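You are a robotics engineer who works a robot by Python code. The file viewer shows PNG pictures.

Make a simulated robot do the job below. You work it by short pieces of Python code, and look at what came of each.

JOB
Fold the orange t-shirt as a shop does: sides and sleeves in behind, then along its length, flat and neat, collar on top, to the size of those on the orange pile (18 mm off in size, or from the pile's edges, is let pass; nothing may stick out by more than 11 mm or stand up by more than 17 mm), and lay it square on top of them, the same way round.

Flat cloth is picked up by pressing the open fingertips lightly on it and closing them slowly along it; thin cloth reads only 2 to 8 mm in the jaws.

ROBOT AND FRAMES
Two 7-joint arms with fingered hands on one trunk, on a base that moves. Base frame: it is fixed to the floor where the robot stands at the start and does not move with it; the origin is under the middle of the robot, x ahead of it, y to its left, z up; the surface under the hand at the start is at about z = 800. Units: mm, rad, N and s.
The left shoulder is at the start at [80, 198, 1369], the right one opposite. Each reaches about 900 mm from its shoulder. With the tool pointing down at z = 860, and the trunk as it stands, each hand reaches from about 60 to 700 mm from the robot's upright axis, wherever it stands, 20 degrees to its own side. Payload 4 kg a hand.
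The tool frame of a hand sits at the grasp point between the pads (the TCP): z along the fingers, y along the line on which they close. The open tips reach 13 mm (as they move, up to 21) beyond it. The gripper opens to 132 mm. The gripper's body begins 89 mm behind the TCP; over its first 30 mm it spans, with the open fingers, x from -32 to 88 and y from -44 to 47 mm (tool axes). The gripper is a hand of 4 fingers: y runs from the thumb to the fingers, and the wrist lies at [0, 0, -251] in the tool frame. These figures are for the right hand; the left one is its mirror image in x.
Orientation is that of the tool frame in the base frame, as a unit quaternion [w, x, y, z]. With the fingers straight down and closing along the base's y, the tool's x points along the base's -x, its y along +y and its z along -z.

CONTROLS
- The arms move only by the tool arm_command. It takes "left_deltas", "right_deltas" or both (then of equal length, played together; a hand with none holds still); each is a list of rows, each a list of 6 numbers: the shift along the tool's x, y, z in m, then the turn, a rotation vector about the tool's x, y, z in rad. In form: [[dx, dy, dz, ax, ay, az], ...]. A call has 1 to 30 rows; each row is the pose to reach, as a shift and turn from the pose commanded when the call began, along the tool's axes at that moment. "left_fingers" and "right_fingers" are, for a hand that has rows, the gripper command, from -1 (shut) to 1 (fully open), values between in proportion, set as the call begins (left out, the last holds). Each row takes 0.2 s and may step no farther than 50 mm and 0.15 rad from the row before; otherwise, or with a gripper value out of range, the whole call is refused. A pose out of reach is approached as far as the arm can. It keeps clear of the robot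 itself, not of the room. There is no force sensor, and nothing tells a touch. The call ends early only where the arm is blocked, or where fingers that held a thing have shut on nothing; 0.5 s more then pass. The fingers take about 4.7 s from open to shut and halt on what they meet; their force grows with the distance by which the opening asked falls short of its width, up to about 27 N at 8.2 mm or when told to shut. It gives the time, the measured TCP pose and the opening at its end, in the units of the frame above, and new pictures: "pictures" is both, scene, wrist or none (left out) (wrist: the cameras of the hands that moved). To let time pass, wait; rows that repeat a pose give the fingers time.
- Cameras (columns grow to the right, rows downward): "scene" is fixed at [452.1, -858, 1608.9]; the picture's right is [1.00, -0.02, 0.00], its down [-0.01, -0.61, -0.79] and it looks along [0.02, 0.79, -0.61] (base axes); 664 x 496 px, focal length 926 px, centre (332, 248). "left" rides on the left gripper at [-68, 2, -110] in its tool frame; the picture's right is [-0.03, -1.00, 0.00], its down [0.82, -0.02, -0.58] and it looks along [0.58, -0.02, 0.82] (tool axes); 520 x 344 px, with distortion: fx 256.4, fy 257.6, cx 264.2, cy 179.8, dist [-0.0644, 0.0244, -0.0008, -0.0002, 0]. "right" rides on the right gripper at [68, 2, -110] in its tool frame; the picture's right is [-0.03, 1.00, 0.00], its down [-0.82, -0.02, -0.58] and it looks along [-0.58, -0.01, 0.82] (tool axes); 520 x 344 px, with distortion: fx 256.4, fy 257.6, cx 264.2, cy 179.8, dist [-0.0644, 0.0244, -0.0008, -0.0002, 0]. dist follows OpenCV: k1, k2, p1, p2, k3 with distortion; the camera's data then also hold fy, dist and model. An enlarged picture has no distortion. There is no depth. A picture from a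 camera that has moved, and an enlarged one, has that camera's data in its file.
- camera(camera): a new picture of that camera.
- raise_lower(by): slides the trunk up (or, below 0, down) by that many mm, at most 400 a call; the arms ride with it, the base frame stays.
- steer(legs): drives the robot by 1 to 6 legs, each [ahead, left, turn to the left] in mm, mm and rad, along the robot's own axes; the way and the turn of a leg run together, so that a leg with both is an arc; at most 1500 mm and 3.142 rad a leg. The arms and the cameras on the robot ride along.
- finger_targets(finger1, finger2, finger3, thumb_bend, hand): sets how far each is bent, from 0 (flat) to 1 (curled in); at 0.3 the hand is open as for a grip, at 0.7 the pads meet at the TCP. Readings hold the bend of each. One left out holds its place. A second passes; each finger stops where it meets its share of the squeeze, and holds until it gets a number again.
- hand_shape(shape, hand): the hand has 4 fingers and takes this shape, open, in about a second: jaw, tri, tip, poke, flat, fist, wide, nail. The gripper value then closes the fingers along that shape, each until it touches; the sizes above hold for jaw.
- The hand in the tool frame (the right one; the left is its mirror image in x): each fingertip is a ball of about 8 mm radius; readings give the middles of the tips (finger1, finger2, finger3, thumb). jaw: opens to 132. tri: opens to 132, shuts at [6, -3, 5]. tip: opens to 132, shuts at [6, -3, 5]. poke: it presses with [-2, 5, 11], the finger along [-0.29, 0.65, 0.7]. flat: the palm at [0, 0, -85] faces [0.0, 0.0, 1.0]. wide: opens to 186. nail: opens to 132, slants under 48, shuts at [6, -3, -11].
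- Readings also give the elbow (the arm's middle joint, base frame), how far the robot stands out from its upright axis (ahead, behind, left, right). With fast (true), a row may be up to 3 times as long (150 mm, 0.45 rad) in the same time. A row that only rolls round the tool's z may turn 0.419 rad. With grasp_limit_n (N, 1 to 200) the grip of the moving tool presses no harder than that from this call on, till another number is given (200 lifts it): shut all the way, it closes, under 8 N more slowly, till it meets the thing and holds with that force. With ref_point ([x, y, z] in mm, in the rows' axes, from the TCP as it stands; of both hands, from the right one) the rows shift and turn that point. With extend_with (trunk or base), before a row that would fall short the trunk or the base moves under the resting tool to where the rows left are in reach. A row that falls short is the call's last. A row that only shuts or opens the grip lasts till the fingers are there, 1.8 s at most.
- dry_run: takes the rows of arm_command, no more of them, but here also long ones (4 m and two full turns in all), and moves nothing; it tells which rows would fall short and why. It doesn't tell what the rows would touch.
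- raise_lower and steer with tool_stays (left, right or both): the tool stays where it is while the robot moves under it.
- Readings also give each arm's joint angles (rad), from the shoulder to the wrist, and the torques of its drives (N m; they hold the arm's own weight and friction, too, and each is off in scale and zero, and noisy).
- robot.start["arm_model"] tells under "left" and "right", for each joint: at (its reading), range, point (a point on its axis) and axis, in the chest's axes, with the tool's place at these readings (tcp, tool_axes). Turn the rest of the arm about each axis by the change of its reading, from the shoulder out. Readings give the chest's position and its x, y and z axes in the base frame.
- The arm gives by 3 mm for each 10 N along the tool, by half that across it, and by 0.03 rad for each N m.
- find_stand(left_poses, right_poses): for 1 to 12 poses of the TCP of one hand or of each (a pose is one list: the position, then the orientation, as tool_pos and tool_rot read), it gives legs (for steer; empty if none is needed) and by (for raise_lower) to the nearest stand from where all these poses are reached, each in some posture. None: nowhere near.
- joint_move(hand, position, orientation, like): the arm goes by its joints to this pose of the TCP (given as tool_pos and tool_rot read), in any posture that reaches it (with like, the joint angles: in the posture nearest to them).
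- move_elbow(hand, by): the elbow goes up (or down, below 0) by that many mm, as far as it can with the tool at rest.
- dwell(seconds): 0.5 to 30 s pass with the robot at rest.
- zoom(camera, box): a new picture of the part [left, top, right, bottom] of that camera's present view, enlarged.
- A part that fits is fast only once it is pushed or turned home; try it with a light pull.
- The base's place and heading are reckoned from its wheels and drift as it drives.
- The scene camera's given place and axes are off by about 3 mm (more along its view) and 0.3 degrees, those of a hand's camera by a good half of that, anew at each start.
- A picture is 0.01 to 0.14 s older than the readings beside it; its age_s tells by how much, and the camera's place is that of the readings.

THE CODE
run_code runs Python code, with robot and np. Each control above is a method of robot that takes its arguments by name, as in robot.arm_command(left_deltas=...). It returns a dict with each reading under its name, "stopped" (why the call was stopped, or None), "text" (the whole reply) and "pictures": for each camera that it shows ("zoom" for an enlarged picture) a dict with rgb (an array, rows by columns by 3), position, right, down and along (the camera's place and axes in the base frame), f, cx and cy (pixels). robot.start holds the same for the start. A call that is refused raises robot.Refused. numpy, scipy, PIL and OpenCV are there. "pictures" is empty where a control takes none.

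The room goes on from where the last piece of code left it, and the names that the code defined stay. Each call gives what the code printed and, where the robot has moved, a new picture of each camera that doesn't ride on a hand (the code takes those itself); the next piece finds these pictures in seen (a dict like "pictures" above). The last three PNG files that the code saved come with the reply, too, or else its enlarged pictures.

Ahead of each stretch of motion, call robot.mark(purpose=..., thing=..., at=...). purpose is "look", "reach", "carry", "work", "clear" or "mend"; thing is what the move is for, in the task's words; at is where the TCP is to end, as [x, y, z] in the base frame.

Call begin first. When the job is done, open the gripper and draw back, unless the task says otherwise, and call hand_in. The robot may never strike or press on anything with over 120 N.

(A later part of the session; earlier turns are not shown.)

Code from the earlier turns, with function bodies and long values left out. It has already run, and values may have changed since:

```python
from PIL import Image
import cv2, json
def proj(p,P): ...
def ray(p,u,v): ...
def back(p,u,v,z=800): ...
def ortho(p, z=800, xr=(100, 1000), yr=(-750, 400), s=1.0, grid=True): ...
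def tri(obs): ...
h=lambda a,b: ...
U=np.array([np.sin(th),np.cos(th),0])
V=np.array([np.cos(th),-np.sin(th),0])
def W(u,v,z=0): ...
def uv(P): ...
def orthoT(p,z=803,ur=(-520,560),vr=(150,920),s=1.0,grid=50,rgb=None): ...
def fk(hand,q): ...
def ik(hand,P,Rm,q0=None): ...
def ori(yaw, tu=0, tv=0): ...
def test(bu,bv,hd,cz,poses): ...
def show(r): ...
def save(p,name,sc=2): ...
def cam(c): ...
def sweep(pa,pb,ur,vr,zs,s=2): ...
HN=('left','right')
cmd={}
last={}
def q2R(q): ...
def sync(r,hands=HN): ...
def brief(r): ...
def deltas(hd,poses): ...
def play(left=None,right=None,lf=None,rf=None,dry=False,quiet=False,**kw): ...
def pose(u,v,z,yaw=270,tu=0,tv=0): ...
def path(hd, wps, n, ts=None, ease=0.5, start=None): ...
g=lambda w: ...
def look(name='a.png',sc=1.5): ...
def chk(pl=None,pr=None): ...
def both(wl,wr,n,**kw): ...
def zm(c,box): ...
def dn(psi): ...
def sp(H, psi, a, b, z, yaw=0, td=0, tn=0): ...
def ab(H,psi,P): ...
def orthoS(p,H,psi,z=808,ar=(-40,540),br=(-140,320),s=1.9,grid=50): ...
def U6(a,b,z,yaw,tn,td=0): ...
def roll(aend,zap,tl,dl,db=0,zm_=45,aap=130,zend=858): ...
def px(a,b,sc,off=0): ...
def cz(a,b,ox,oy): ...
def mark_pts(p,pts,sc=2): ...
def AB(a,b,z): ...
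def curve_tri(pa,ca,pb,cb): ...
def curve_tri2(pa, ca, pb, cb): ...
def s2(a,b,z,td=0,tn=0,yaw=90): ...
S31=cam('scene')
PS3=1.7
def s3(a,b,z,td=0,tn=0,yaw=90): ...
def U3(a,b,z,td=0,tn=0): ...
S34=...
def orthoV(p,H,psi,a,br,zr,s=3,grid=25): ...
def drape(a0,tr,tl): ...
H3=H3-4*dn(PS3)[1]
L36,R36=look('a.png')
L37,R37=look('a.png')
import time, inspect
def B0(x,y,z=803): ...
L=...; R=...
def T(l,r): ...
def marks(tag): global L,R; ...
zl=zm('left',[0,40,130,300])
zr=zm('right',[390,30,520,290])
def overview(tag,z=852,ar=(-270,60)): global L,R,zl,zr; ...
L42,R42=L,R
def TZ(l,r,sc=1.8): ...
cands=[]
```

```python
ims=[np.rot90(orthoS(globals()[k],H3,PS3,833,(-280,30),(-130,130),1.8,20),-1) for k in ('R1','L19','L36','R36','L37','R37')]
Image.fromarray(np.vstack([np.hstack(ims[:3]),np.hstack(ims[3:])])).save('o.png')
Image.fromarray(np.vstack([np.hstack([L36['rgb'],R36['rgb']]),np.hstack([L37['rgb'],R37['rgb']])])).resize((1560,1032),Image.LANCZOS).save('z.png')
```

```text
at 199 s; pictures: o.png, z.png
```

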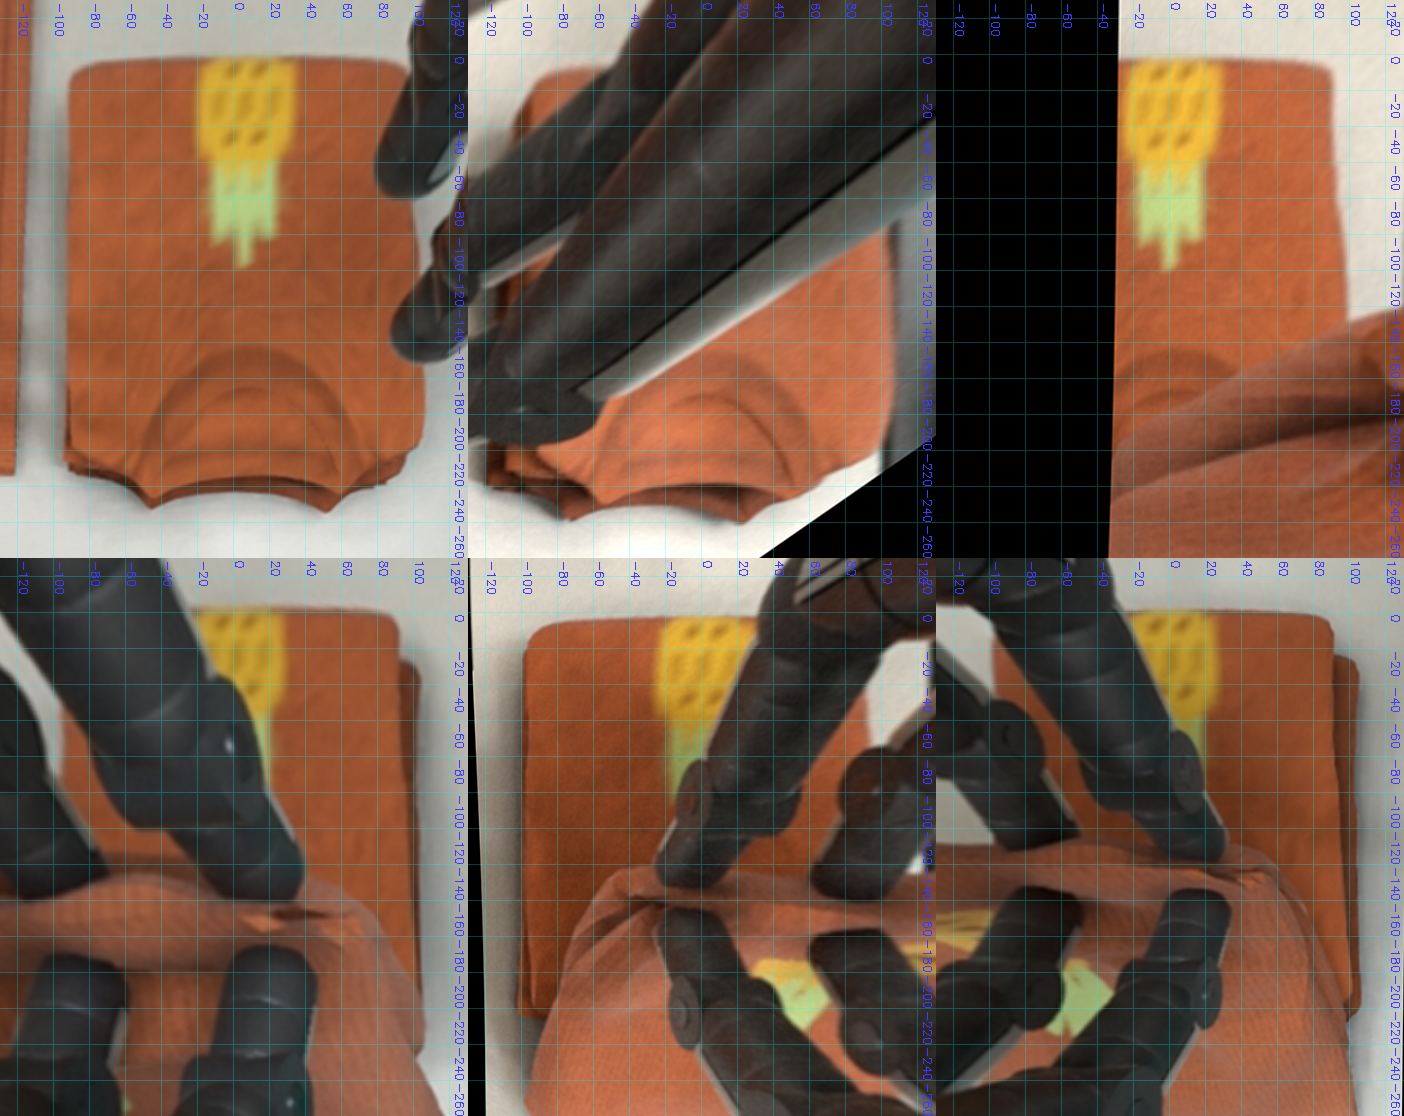

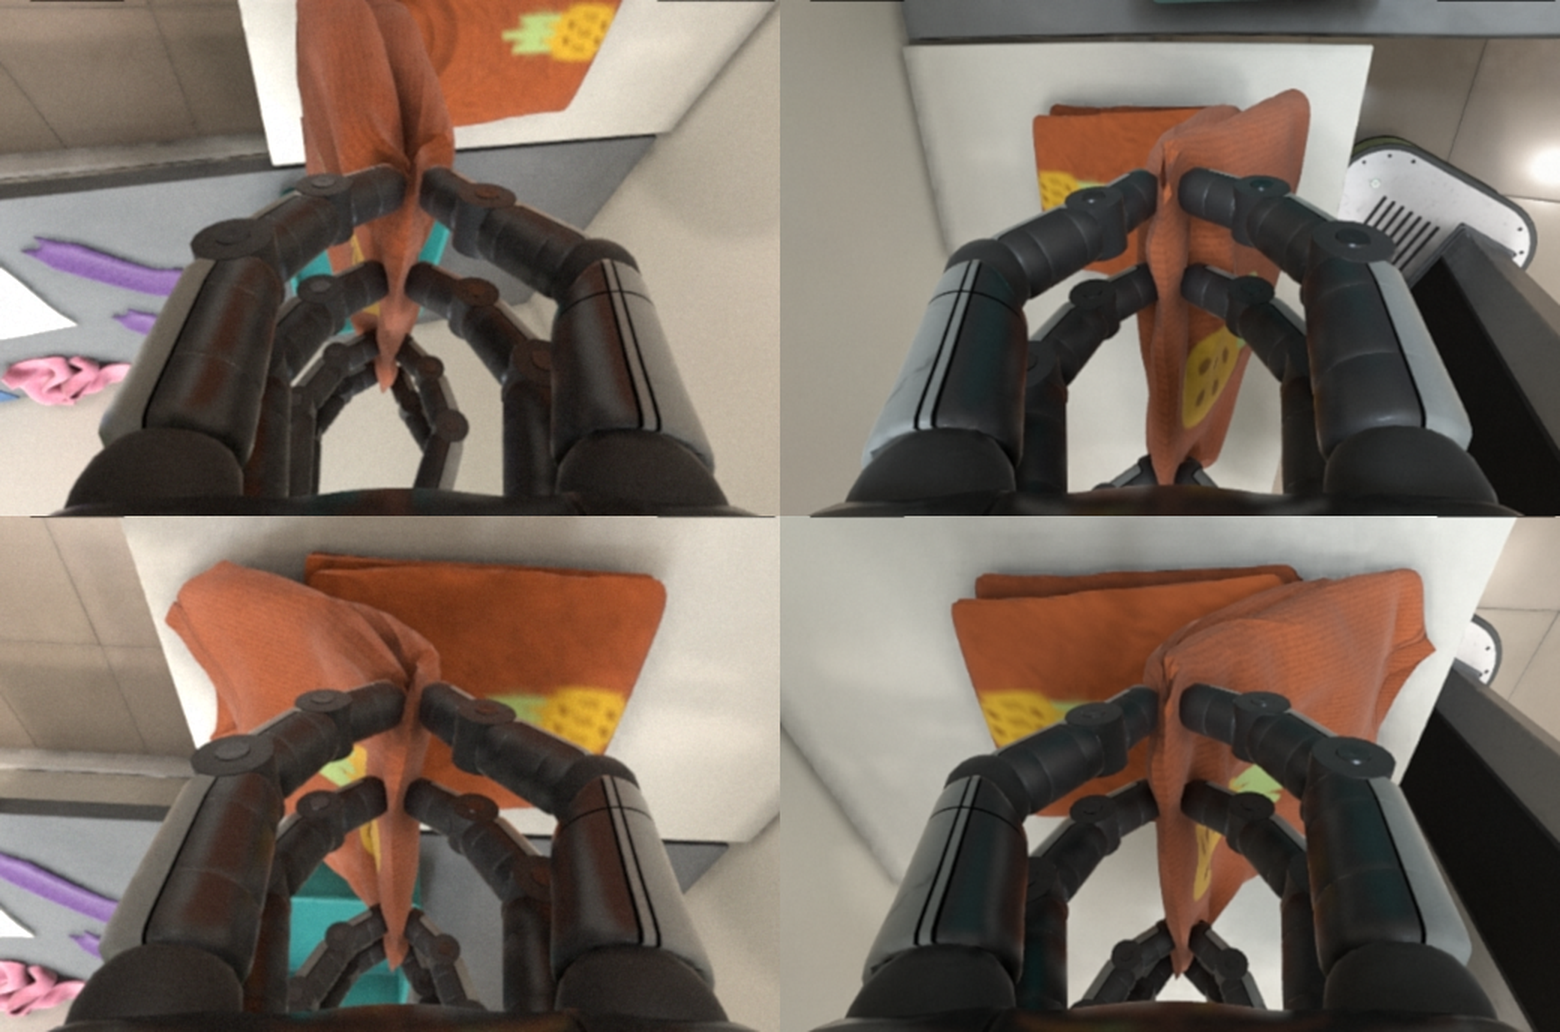

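```python
from scipy import ndimage as ndi
def tiles(c,ar,br,n=(3,3)):
    p=cam(c); q=proj(p,np.array([s3(a,b,z)[0] for a in ar for b in br for z in (835,875)]))
    x0,y0=np.maximum(q.min(0),0); x1,y1=np.minimum(q.max(0),[519,343])
    w=(x1-x0)/n[0]; h=(y1-y0)/n[1]; out=[]
    for i in range(n[0]):
        for j in range(n[1]):
            out.append(zm(c,[int(max(x0+i*w-4,0)),int(max(y0+j*h-4,0)),int(min(x0+(i+1)*w+4,520)),int(min(y0+(j+1)*h+4,344))]))
    return out
def mosaic(ts,z,ar,br,s):
    d,n=dn(PS3); A,B=np.meshgrid(np.arange(ar[1],ar[0],-1/s),np.arange(br[0],br[1],1/s),indexing='ij')
    Pw=(H3[0]+A*d[0]+B*n[0])[...,None]*U+(H3[1]+A*d[1]+B*n[1])[...,None]*V; Pw=Pw+np.asarray(z)[...,None]*np.array([0,0,1.])
    acc=np.zeros(A.shape+(3,),np.float32); ws=np.zeros(A.shape,np.float32)
    for p in ts:
        q=proj(p,Pw).astype(np.float32); hh,ww=p['rgb'].shape[:2]
        w=np.clip(np.minimum(np.minimum(q[...,0],ww-1-q[...,0]),np.minimum(q[...,1],hh-1-q[...,1]))/20,0,1)
        acc+=cv2.remap(p['rgb'],q[...,0],q[...,1],cv2.INTER_LINEAR)*w[...,None]; ws+=w
    return acc/np.maximum(ws,1e-3)[...,None]
def hmap(TL,TR,ar,br,s=1.5,zs=np.arange(832,886,1.0),das=(-3,-2,-1,0)):
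    def feat(im):
        gch=np.log(im[...,0]+im[...,1]+5); f=ndi.gaussian_filter(gch,0.8)-ndi.gaussian_filter(gch,3.5)
        return f/np.sqrt(ndi.gaussian_filter(f*f,6)+1e-6)
    C=np.full((len(das),len(zs),int(np.ceil((ar[1]-ar[0])*s)),int(np.ceil((br[1]-br[0])*s))),0,np.float32)
    for i,z in enumerate(zs):
        fl,fr=feat(mosaic(TL,z,ar,br,s)),feat(mosaic(TR,z,ar,br,s))
        for k,da in enumerate(das):
            C[k,i]=ndi.gaussian_filter(fl*ndi.shift(fr,(-da*s,0),order=1),6)[:C.shape[2],:C.shape[3]]
    Cm=C.max(0); return zs[Cm.argmax(0)],Cm.max(0),C
t0=time.time()
AR,BR=(-256,34),(-120,120)
TL,TR=tiles('left',AR,BR),tiles('right',AR,BR)
ml,mr=mosaic(TL,860,AR,BR,2.5),mosaic(TR,860,AR,BR,2.5)
Image.fromarray(np.hstack([ml,mr]).clip(0,255).astype(np.uint8)).save('m.png')
Z,Cf,C=hmap(TL,TR,AR,BR)
print(time.time()-t0,[float(C[k].max(0).mean()) for k in range(len(C))])
col=cv2.applyColorMap(((Z-832)/54*255).astype(np.uint8),cv2.COLORMAP_JET)[...,::-1]
Image.fromarray(np.hstack([col,np.repeat((Cf.clip(0,1)*255).astype(np.uint8)[...,None],3,2)])).resize((1200,725)).save('h.png')
```

```text
14.908250093460083 [0.39740821719169617, 0.4496321380138397, 0.39417216181755066, 0.35077399015426636]
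at 199 s; pictures: m.png, h.png
```

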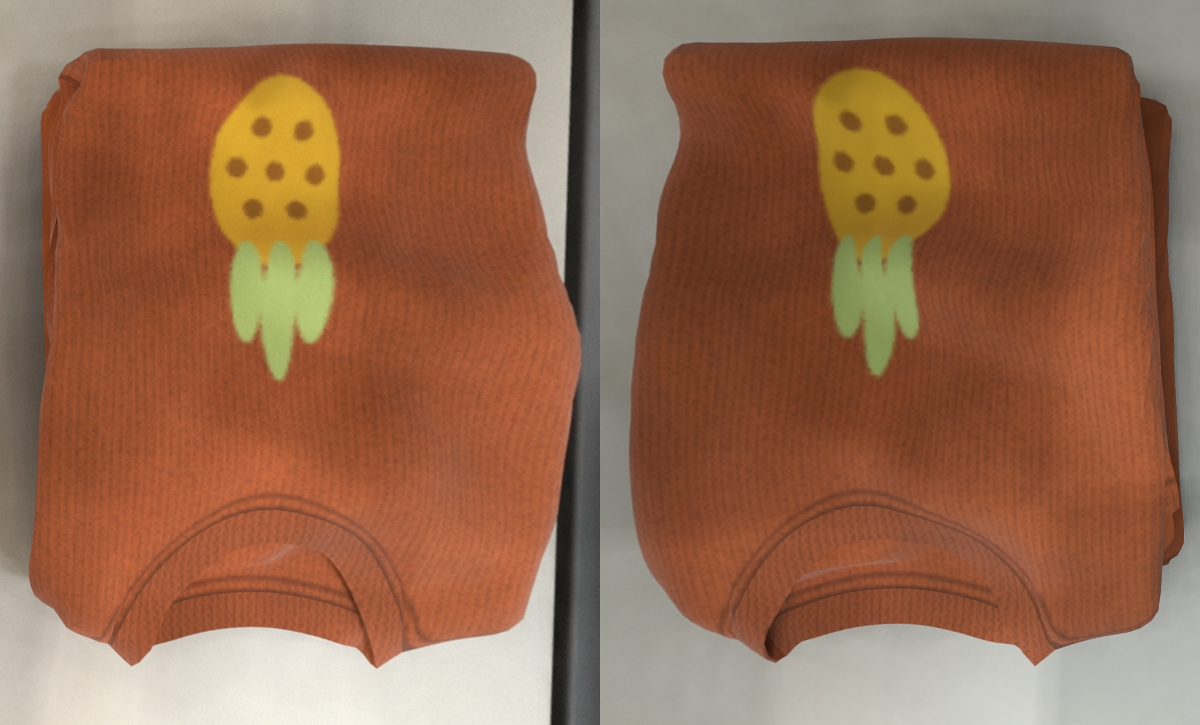

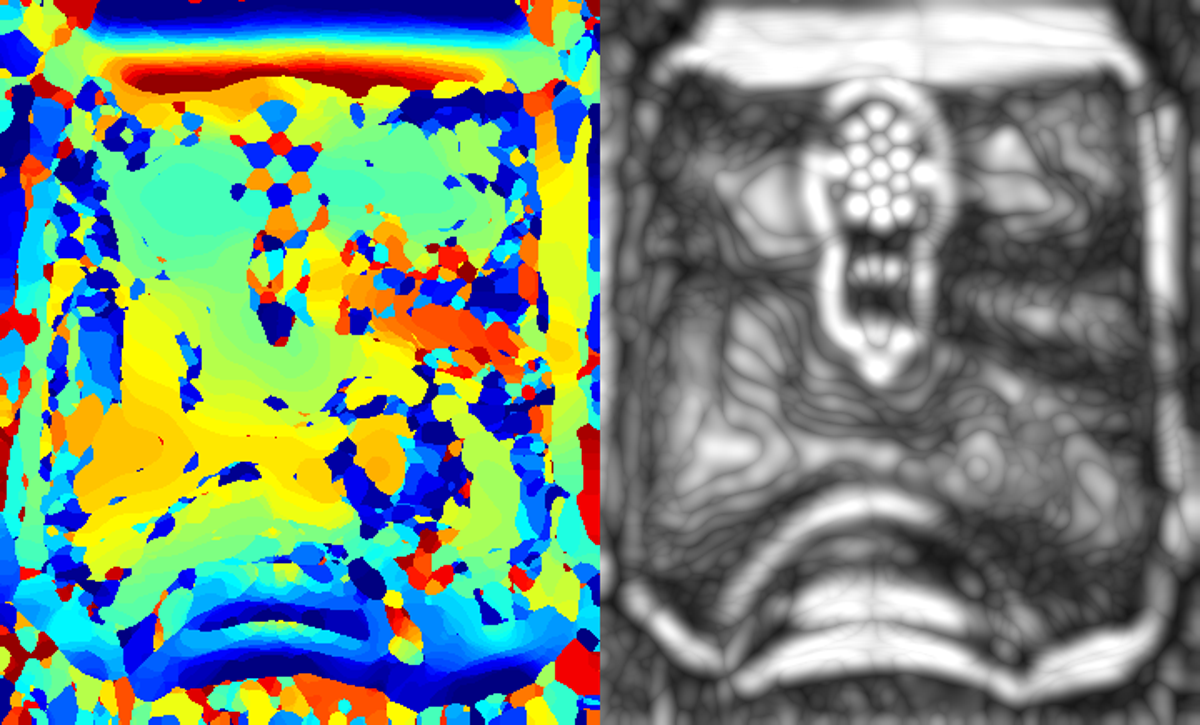

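```python
ims=[]
for k in ('S19','S20','S21','S23','S25','S31','S34'):
    im=orthoT(globals()[k],810,(-330,330),(250,700),0.8,50); cv2.putText(im,k,(20,40),0,0.8,(0,0,0),2); ims.append(im)
ims.append(np.zeros_like(ims[0])); ims.append(np.zeros_like(ims[0]))
Image.fromarray(np.vstack([np.hstack(ims[i*3:i*3+3]) for i in range(3)])).save('o.png')
```

```text
at 199 s; pictures: o.png
```

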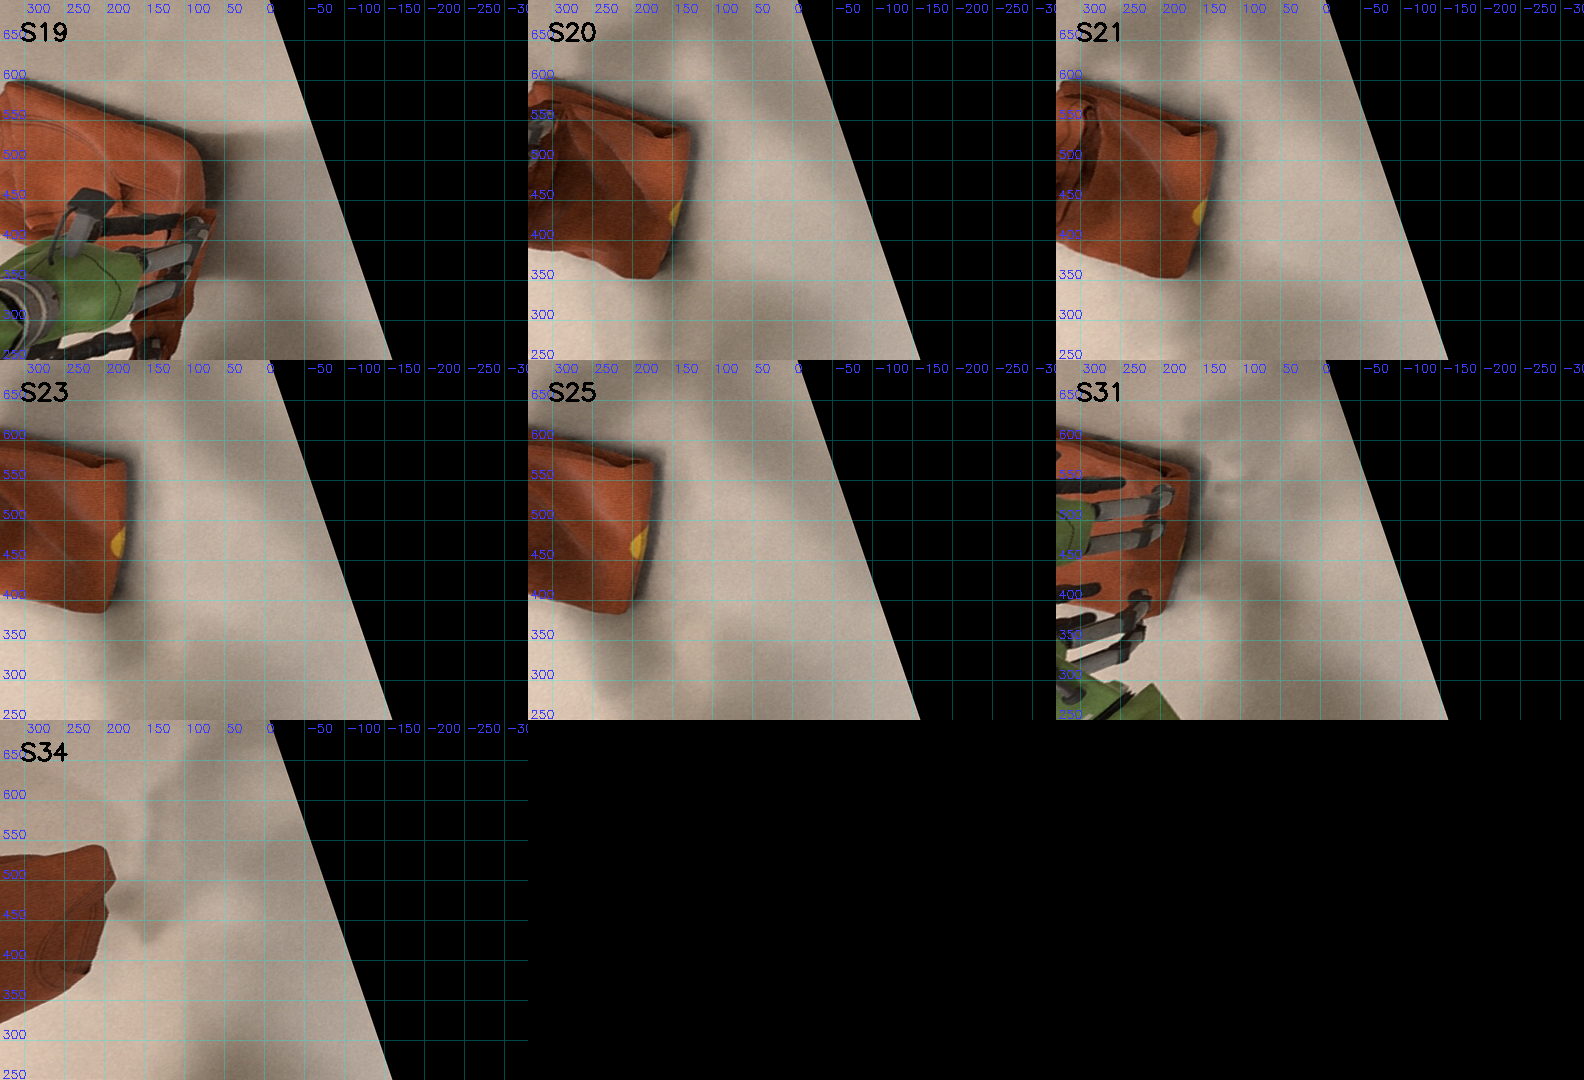

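```python
ims=[]
for k in ('S15','S16','S17','S19','S25','S31'):
    im=orthoT(globals()[k],810,(-140,480),(250,720),0.95,50); cv2.putText(im,k,(20,40),0,0.8,(0,0,0),2); ims.append(im)
Image.fromarray(np.vstack([np.hstack(ims[i*3:i*3+3]) for i in range(2)])).save('o.png')
for k in ('L36','R36'):
    p=globals()[k]; print(k, ab(H3,PS3,p['position']), uv(p['along']).round(2), uv(p['right']).round(2))
print([ (j['range']) for j in robot.start['arm_model']['right']['joints']] if 'joints' in robot.start['arm_model']['right'] else list(robot.start['arm_model']['right'].keys()))
```

```text
L36 [-318.3 -169.5 1169.2] [-0.83  0.21 -0.51] [0.1  0.96 0.24]
R36 [-336.1  115.  1209. ] [ 0.43  0.33 -0.84] [-0.04 -0.93 -0.38]
['at', 'range', 'point', 'axis', 'slides', 'tcp', 'tool_axes']
at 199 s; pictures: o.png
```

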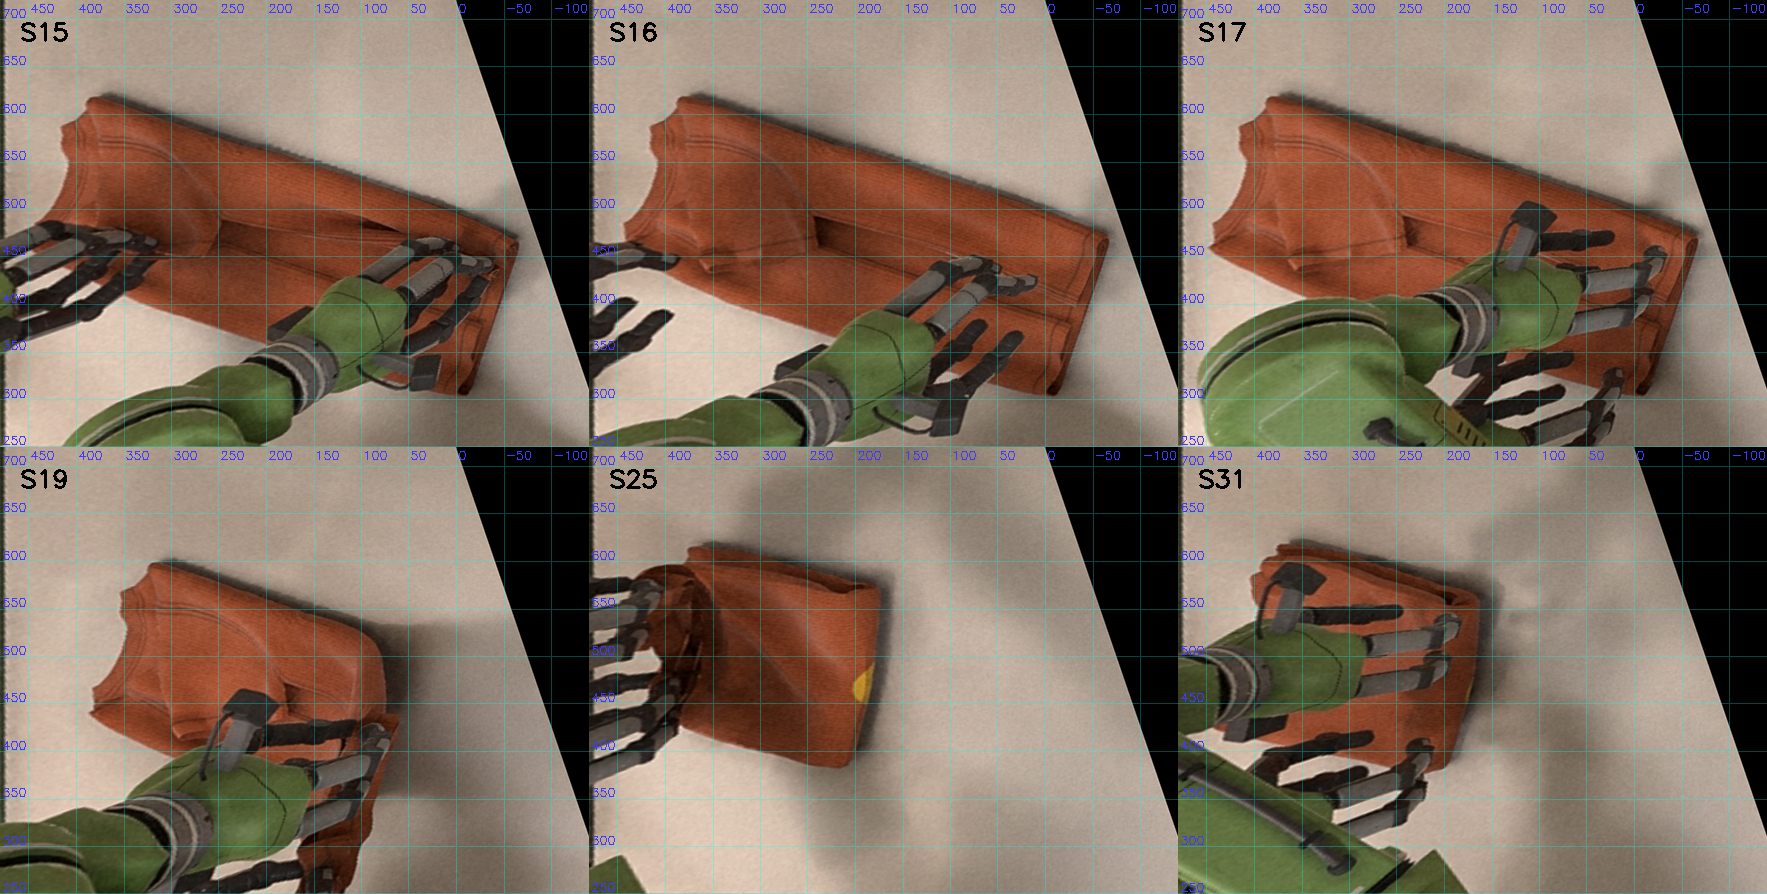

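```python
rows=[]
for i in (30,31,32,33,34,35):
    im=np.hstack([globals()['L%d'%i]['rgb'],globals()['R%d'%i]['rgb']]).copy(); cv2.putText(im,str(i),(10,30),0,0.8,(0,0,255),2); rows.append(im)
Image.fromarray(np.hstack([np.vstack(rows[:3]),np.vstack(rows[3:])])).save('o.png')
Image.fromarray(np.hstack([S31['rgb'],S34['rgb']])).resize((1992,744),Image.LANCZOS).save('z.png')
for i in (30,31,32,33,34,35): print(i,uv(globals()['L%d'%i]['position']).round(),uv(globals()['R%d'%i]['position']).round())
```

```text
30 [380. 496. 995.] [110. 609. 985.]
31 [191. 332. 972.] [129. 602. 974.]
32 [197. 331. 923.] [129. 598. 924.]
33 [209. 333. 925.] [142. 601. 927.]
34 [ 162.  296. 1183.] [  82.  586. 1205.]
35 [  28.  352. 1183.] [-186.  565. 1206.]
at 199 s; pictures: z.png
```

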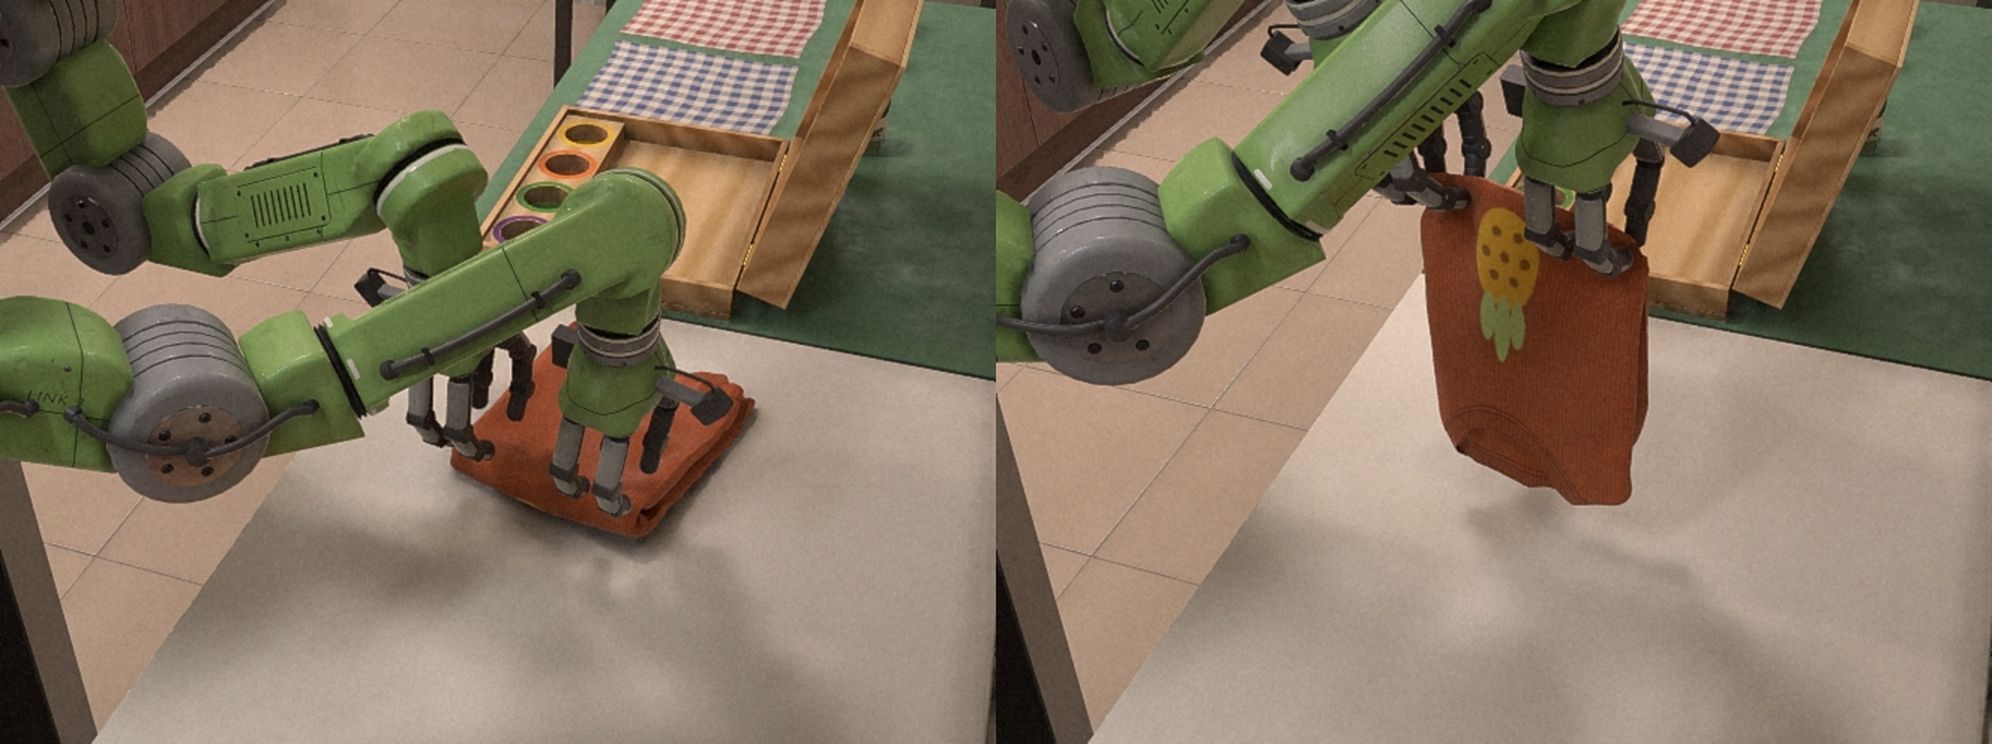

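```python
def camR(p): return np.array([p['right'],p['down'],p['along']]).T
for hd,p0,p1 in (('left',L42,L36),('right',R42,R36)):
    Rt=q2R(last[hd+'_tool_rot']); Rc=Rt.T@camR(p0); off=Rt.T@(p0['position']-np.array(last[hd+'_tool_pos']))
    for nm in (36,37):
        p1=globals()[hd[0].upper()+str(nm)]
        R1_=camR(p1)@Rc.T; P1=p1['position']-R1_@off; zz=-uv(R1_[:,2]); d,n=dn(PS3)
        print(hd,nm,ab(H3,PS3,P1),'td',np.degrees(np.arctan2(zz[:2]@d,zz[2])).round(1),'tn',np.degrees(np.arctan2(zz[:2]@n,zz[2])).round(1))
print(robot.start['arm_model']['right']['range'])
def test(seqL,seqR):
    ok,t=chk(seqL,seqR); print(ok,t[:700])
# (a,z,td,tnL,tnR)
plan=[(-12,900,3,-4,3),(-12,860,3,-4,3),(-46,860,3,-4,3),(-70,905,0,-4,3),(-120,965,-6,-6,3),(-170,1025,-12,-10,3),(-220,1075,-16,-14,3),(-270,1060,-18,-14,3),(-265,1042,-18,-14,3),(-200,1040,-14,-12,3),(-130,1005,-6,-8,3),(-80,955,0,-5,3),(-42,905,5,-4,3),(-19,865,8,-4,3)]
test([s3(a+3,-68,z,td,tl) for a,z,td,tl,tr in plan],[s3(a-3,64,z,td,tr) for a,z,td,tl,tr in plan])
```

```text
left 36 [-292.5  -65.1 1098.3] td -15.9 tn -22.7
left 37 [-170.   -65.5  978.2] td 0.1 tn -5.9
right 36 [-292.1   66.7 1096.4] td -22.3 tn -11.4
right 37 [-170.2   66.8  977.4] td -6.2 tn 2.8
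[[-1.8675, 1.8675], [-1.15192, 2.16421], [-0.45379, 1.65806], [0.03491, 2.56563], [-2.86234, 2.86234], [-2.86234, 2.86234], [-3.00197, 3.00197]]
Traceback (most recent call last):
  File "code63", line 3, in s3
    def s3(a,b,z,td=0,tn=0,yaw=90): return sp(H3,PS3,a,b,z,yaw,td,tn)
                                           ~~^^^^^^^^^^^^^^^^^^^^^^^^
  File "code30", line 7, in sp
    return pose(p[0],p[1],z,yaw=180+psi+yaw,tu=t[0],tv=t[1])
  File "code9", line 30, in pose
    def pose(u,v,z,yaw=270,tu=0,tv=0): return (W(u,v,z),ori(yaw,tu,tv))
                                                        ~~~^^^^^^^^^^^
  File "code5", line 21, in ori
    a=np.radians(yaw); x=np.cos(a)*V+np.sin(a)*U; z=-Z; y=np.cross(z,x)
                                                          ~~~~~~~~^^^^^
ValueError: incompatible dimensions for cross product
(dimension must be 2 or 3)
at 199 s; pictures: none, as the robot has not moved
```

```python
HM42=Z; Z=np.array([0,0,1.])
used=set()
for f in (both,path,play,chk,s3,sp,pose,ori,ab,uv,W,deltas,brief,sync,q2R,dn,orthoS,tri,ray,back,proj): used|={n for n in f.__code__.co_names if n in globals() and not callable(globals()[n])}
print({n:(type(globals()[n]).__name__,np.shape(globals()[n]) if isinstance(globals()[n],np.ndarray) else '') for n in used})
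print([ (np.round(a-b,3)).tolist() if i==0 else float(np.abs(a-b).max()) for i,(a,b) in enumerate(zip(s3(-105,-72,1030,2,-4),cmd['left']))])
plan=[(-12,900,3,-4,3),(-12,860,3,-4,3),(-46,860,3,-4,3),(-70,905,0,-4,3),(-120,965,-4,-6,3),(-170,1025,-9,-11,-2),(-220,1075,-14,-18,-8),(-270,1062,-16,-20,-9),(-265,1042,-16,-18,-7),(-200,1038,-10,-12,-2),(-130,1005,-4,-7,3),(-80,955,0,-5,3),(-42,905,5,-4,3),(-19,865,8,-4,3)]
test([s3(a+3,-68,z,td,tl) for a,z,td,tl,tr in plan],[s3(a-3,64,z,td*1.3 if td<0 else td,tr) for a,z,td,tl,tr in plan])
```

```text
{'PS3': ('float', ''), 'cmd': ('dict', ''), 'V': ('ndarray', (3,)), 'Z': ('ndarray', (3,)), 'last': ('dict', ''), 'H3': ('ndarray', (2,)), 'U': ('ndarray', (3,)), 'robot': ('Robot', ''), 'cv2': ('module', ''), 'np': ('module', ''), 'HN': ('tuple', '')}
[[0.0, -0.0, 0.0], 3.885780586188048e-16]
True
at 199 s; pictures: scene
```

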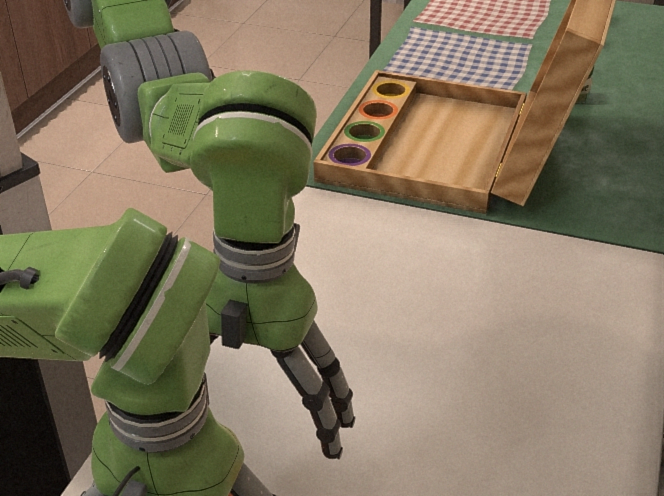

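```python
def mk(tdm,tnl,tnr,ztop=1075,aback=-268):
    plan=[(-12,900,3,0),(-46,860,3,0),(-70,905,0,0),(-120,965,0.25*tdm,.25),(-170,1025,0.6*tdm,.6),(-220,ztop,0.9*tdm,.9),(aback,1058,tdm,1),(aback+5,1042,tdm,1),(-200,1038,0.6*tdm,.6),(-130,1005,0.25*tdm,.25),(-80,955,0,0),(-19,865,8,0)]
    return [s3(a+3,-68,z,td,-4+f*tnl) for a,z,td,f in plan],[s3(a-3,64,z,td,3+f*tnr) for a,z,td,f in plan]
for tdm,tl,tr in ((-10,0,0),(-18,0,0),(-26,0,0),(-18,-5,0),(-18,-5,-5),(-26,-5,-5)):
    ok,t=chk(*mk(tdm,tl,tr)); print(tdm,tl,tr,ok,t[:420].replace('\n',' '))
```

```text
-10 0 0 True 
-18 0 0 True 
-26 0 0 False right hand would fall short: row 7 (row 7: the arm would meet the robot's body; short by 24.0 mm and 0.017 rad; another posture of the arm reaches the last pose; with extend_with the robot looks for a place from which the rows are in reach) 
-18 -5 0 True 
-18 -5 -5 True 
-26 -5 -5 True
at 199 s; pictures: scene
```

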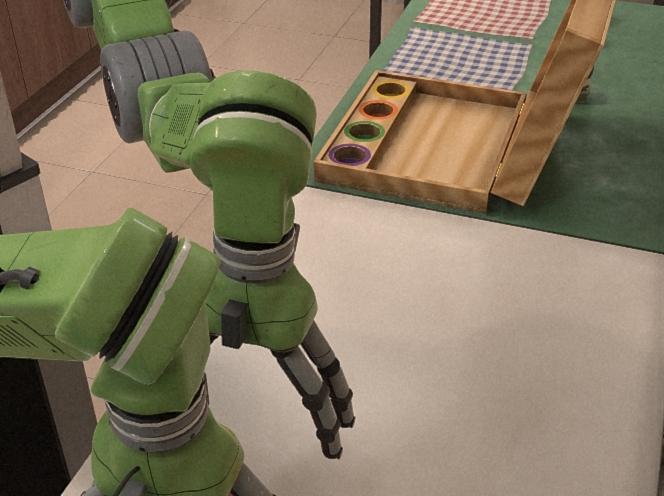

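```python
robot.mark(purpose='mend',thing='fold of the orange t-shirt (grip it at the right line)',at=s3(-8.5,-67,858,3,-4)[0].round().tolist())
wl=[s3(-35,-69,965,3,-4),s3(-9,-67,892,3,-4),s3(-8.5,-67,858,3,-4)]
wr=[s3(-40,67,965,3,3),s3(-15.5,65,892,3,3),s3(-15,65,858,3,3)]
r=both(wl,wr,15,ts=[6,11,15],ease=0.4,lf=g(71),rf=g(83))
L,R=look('c14.png')
for hd in HN: print(hd, ab(H3,PS3,np.array(last[hd+'_tool_pos'])), ab(H3,PS3,cmd[hd][0]))
zl=zm('left',[170,90,370,320]); zr=zm('right',[150,90,350,320])
Image.fromarray(np.hstack([zl['rgb'],zr['rgb']])).resize((1872,625),Image.LANCZOS).save('z.png')
```

```text
t 202.5 stopped None chest [65.3, -36.4, 1391.4]
left uvz [-165.   578.8  860. ] err [-0.7 -0.6  2. ] rot [-0.     0.001  0.004] w 70.7 tips [[-18.8, 42.4, 5.1], [17.7, 42.7, 4.5], [18.5, -43.1, 5.3], [-18.1, -43.4, 6.4]] 
   q [-0.265, 0.084, 0.726, 0.805, 2.583, 1.967, 0.054] tq [0.29, 11.01, 10.2, 4.88, 0.0, -0.02, -0.07]
right uvz [-296.7  577.2  860.4] err [-0.3  0.4  2.4] rot [ 0.001  0.003 -0.003] w 83.9 tips [[17.5, 49.6, 4.4], [-18.7, 49.7, 4.7], [-18.1, -48.8, 4.9], [17.7, -50.1, 5.6]] 
   q [-0.234, 0.44, 0.435, 0.658, 2.553, 1.944, -0.824] tq [-0.47, 14.84, 10.66, 5.75, 0.19, -0.24, 0.03]
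left [ -9.1 -66.3 860. ] [ -8.5 -67.  858. ]
right [-14.6  65.3 860.4] [-15.  65. 858.]
at 203 s; pictures: scene, c14.png, z.png
```

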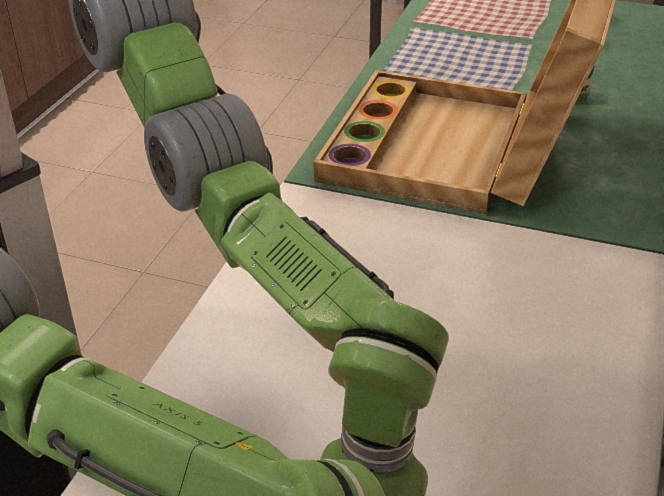

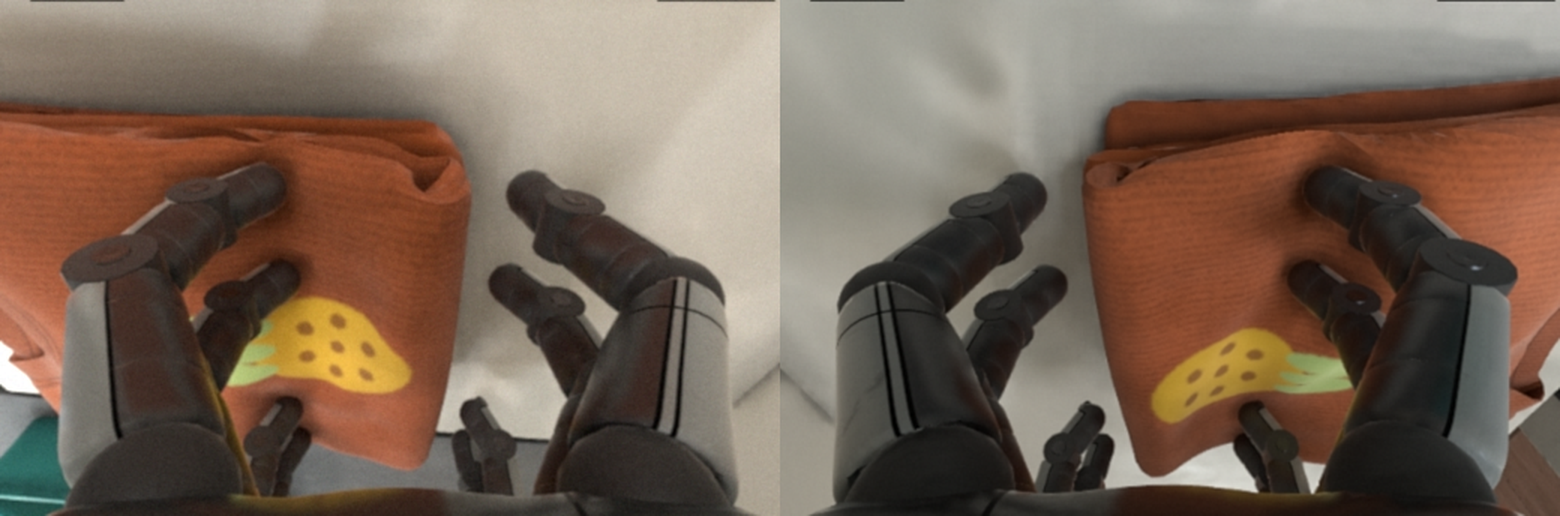

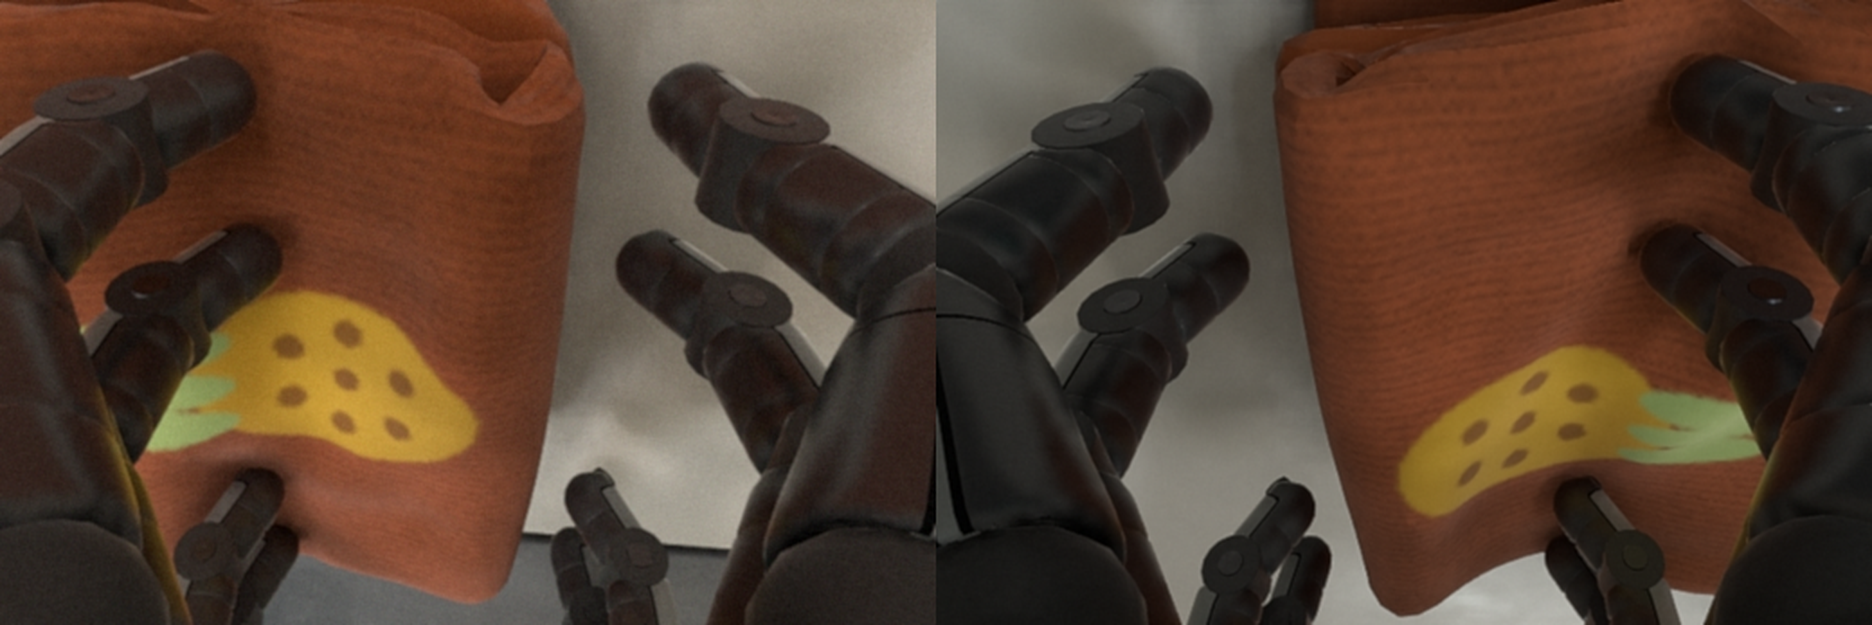

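```python
robot.mark(purpose='mend',thing='fold of the orange t-shirt (grip it at the right line)',at=s3(-40.5,-67,860.5,3,-4)[0].round().tolist())
pl=path('left',[s3(-40.5,-67,860.5,3,-4)],13,ease=0); pr=path('right',[s3(-52.2,65,861,3,3)],15,ease=0)
pl+= [pl[-1]]*4; pr+=[pr[-1]]*2
ok,t=chk(pl,pr); print(ok,t)
if ok: r=play(pl,pr,lf=-1,rf=-1)
L,R=look('c15.png')
for hd in HN: print(hd, ab(H3,PS3,np.array(last[hd+'_tool_pos'])), ab(H3,PS3,cmd[hd][0]))
zl=zm('left',[170,90,370,340]); zr=zm('right',[150,90,350,340])
Image.fromarray(np.hstack([zl['rgb'],zr['rgb']])).resize((1872,625),Image.LANCZOS).save('z.png')
```

```text
True 
t 206.8 stopped None chest [65.3, -36.2, 1391.2]
left uvz [-166.7  548.3  862.9] err [-1.5  0.9  2.4] rot [-0.005  0.001  0.003] w 0.0 tips [[-18.1, 15.6, 4.1], [17.6, 12.6, 4.9], [18.2, -8.3, 6.2], [-18.2, -3.8, 6.0]] 
   q [-0.312, -0.033, 0.787, 0.897, 2.56, 2.005, 0.082] tq [0.29, 8.74, 9.71, 4.76, 0.02, 0.37, -0.04]
right uvz [-297.9  540.6  863.4] err [-0.4  0.9  2.4] rot [-0.003  0.006 -0.003] w 5.2 tips [[18.5, 15.9, 5.4], [-17.8, 16.9, 5.0], [-17.4, -9.6, 5.7], [17.7, -8.3, 4.8]] 
   q [-0.218, 0.225, 0.583, 0.806, 2.494, 2.058, -0.895] tq [0.71, 12.45, 10.18, 5.39, -0.41, -0.44, 0.0]
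left [-39.7 -65.5 862.9] [-40.5 -67.  860.5]
right [-51.3  65.4 863.4] [-52.2  65.  861. ]
at 208 s; pictures: scene, c15.png, z.png
```

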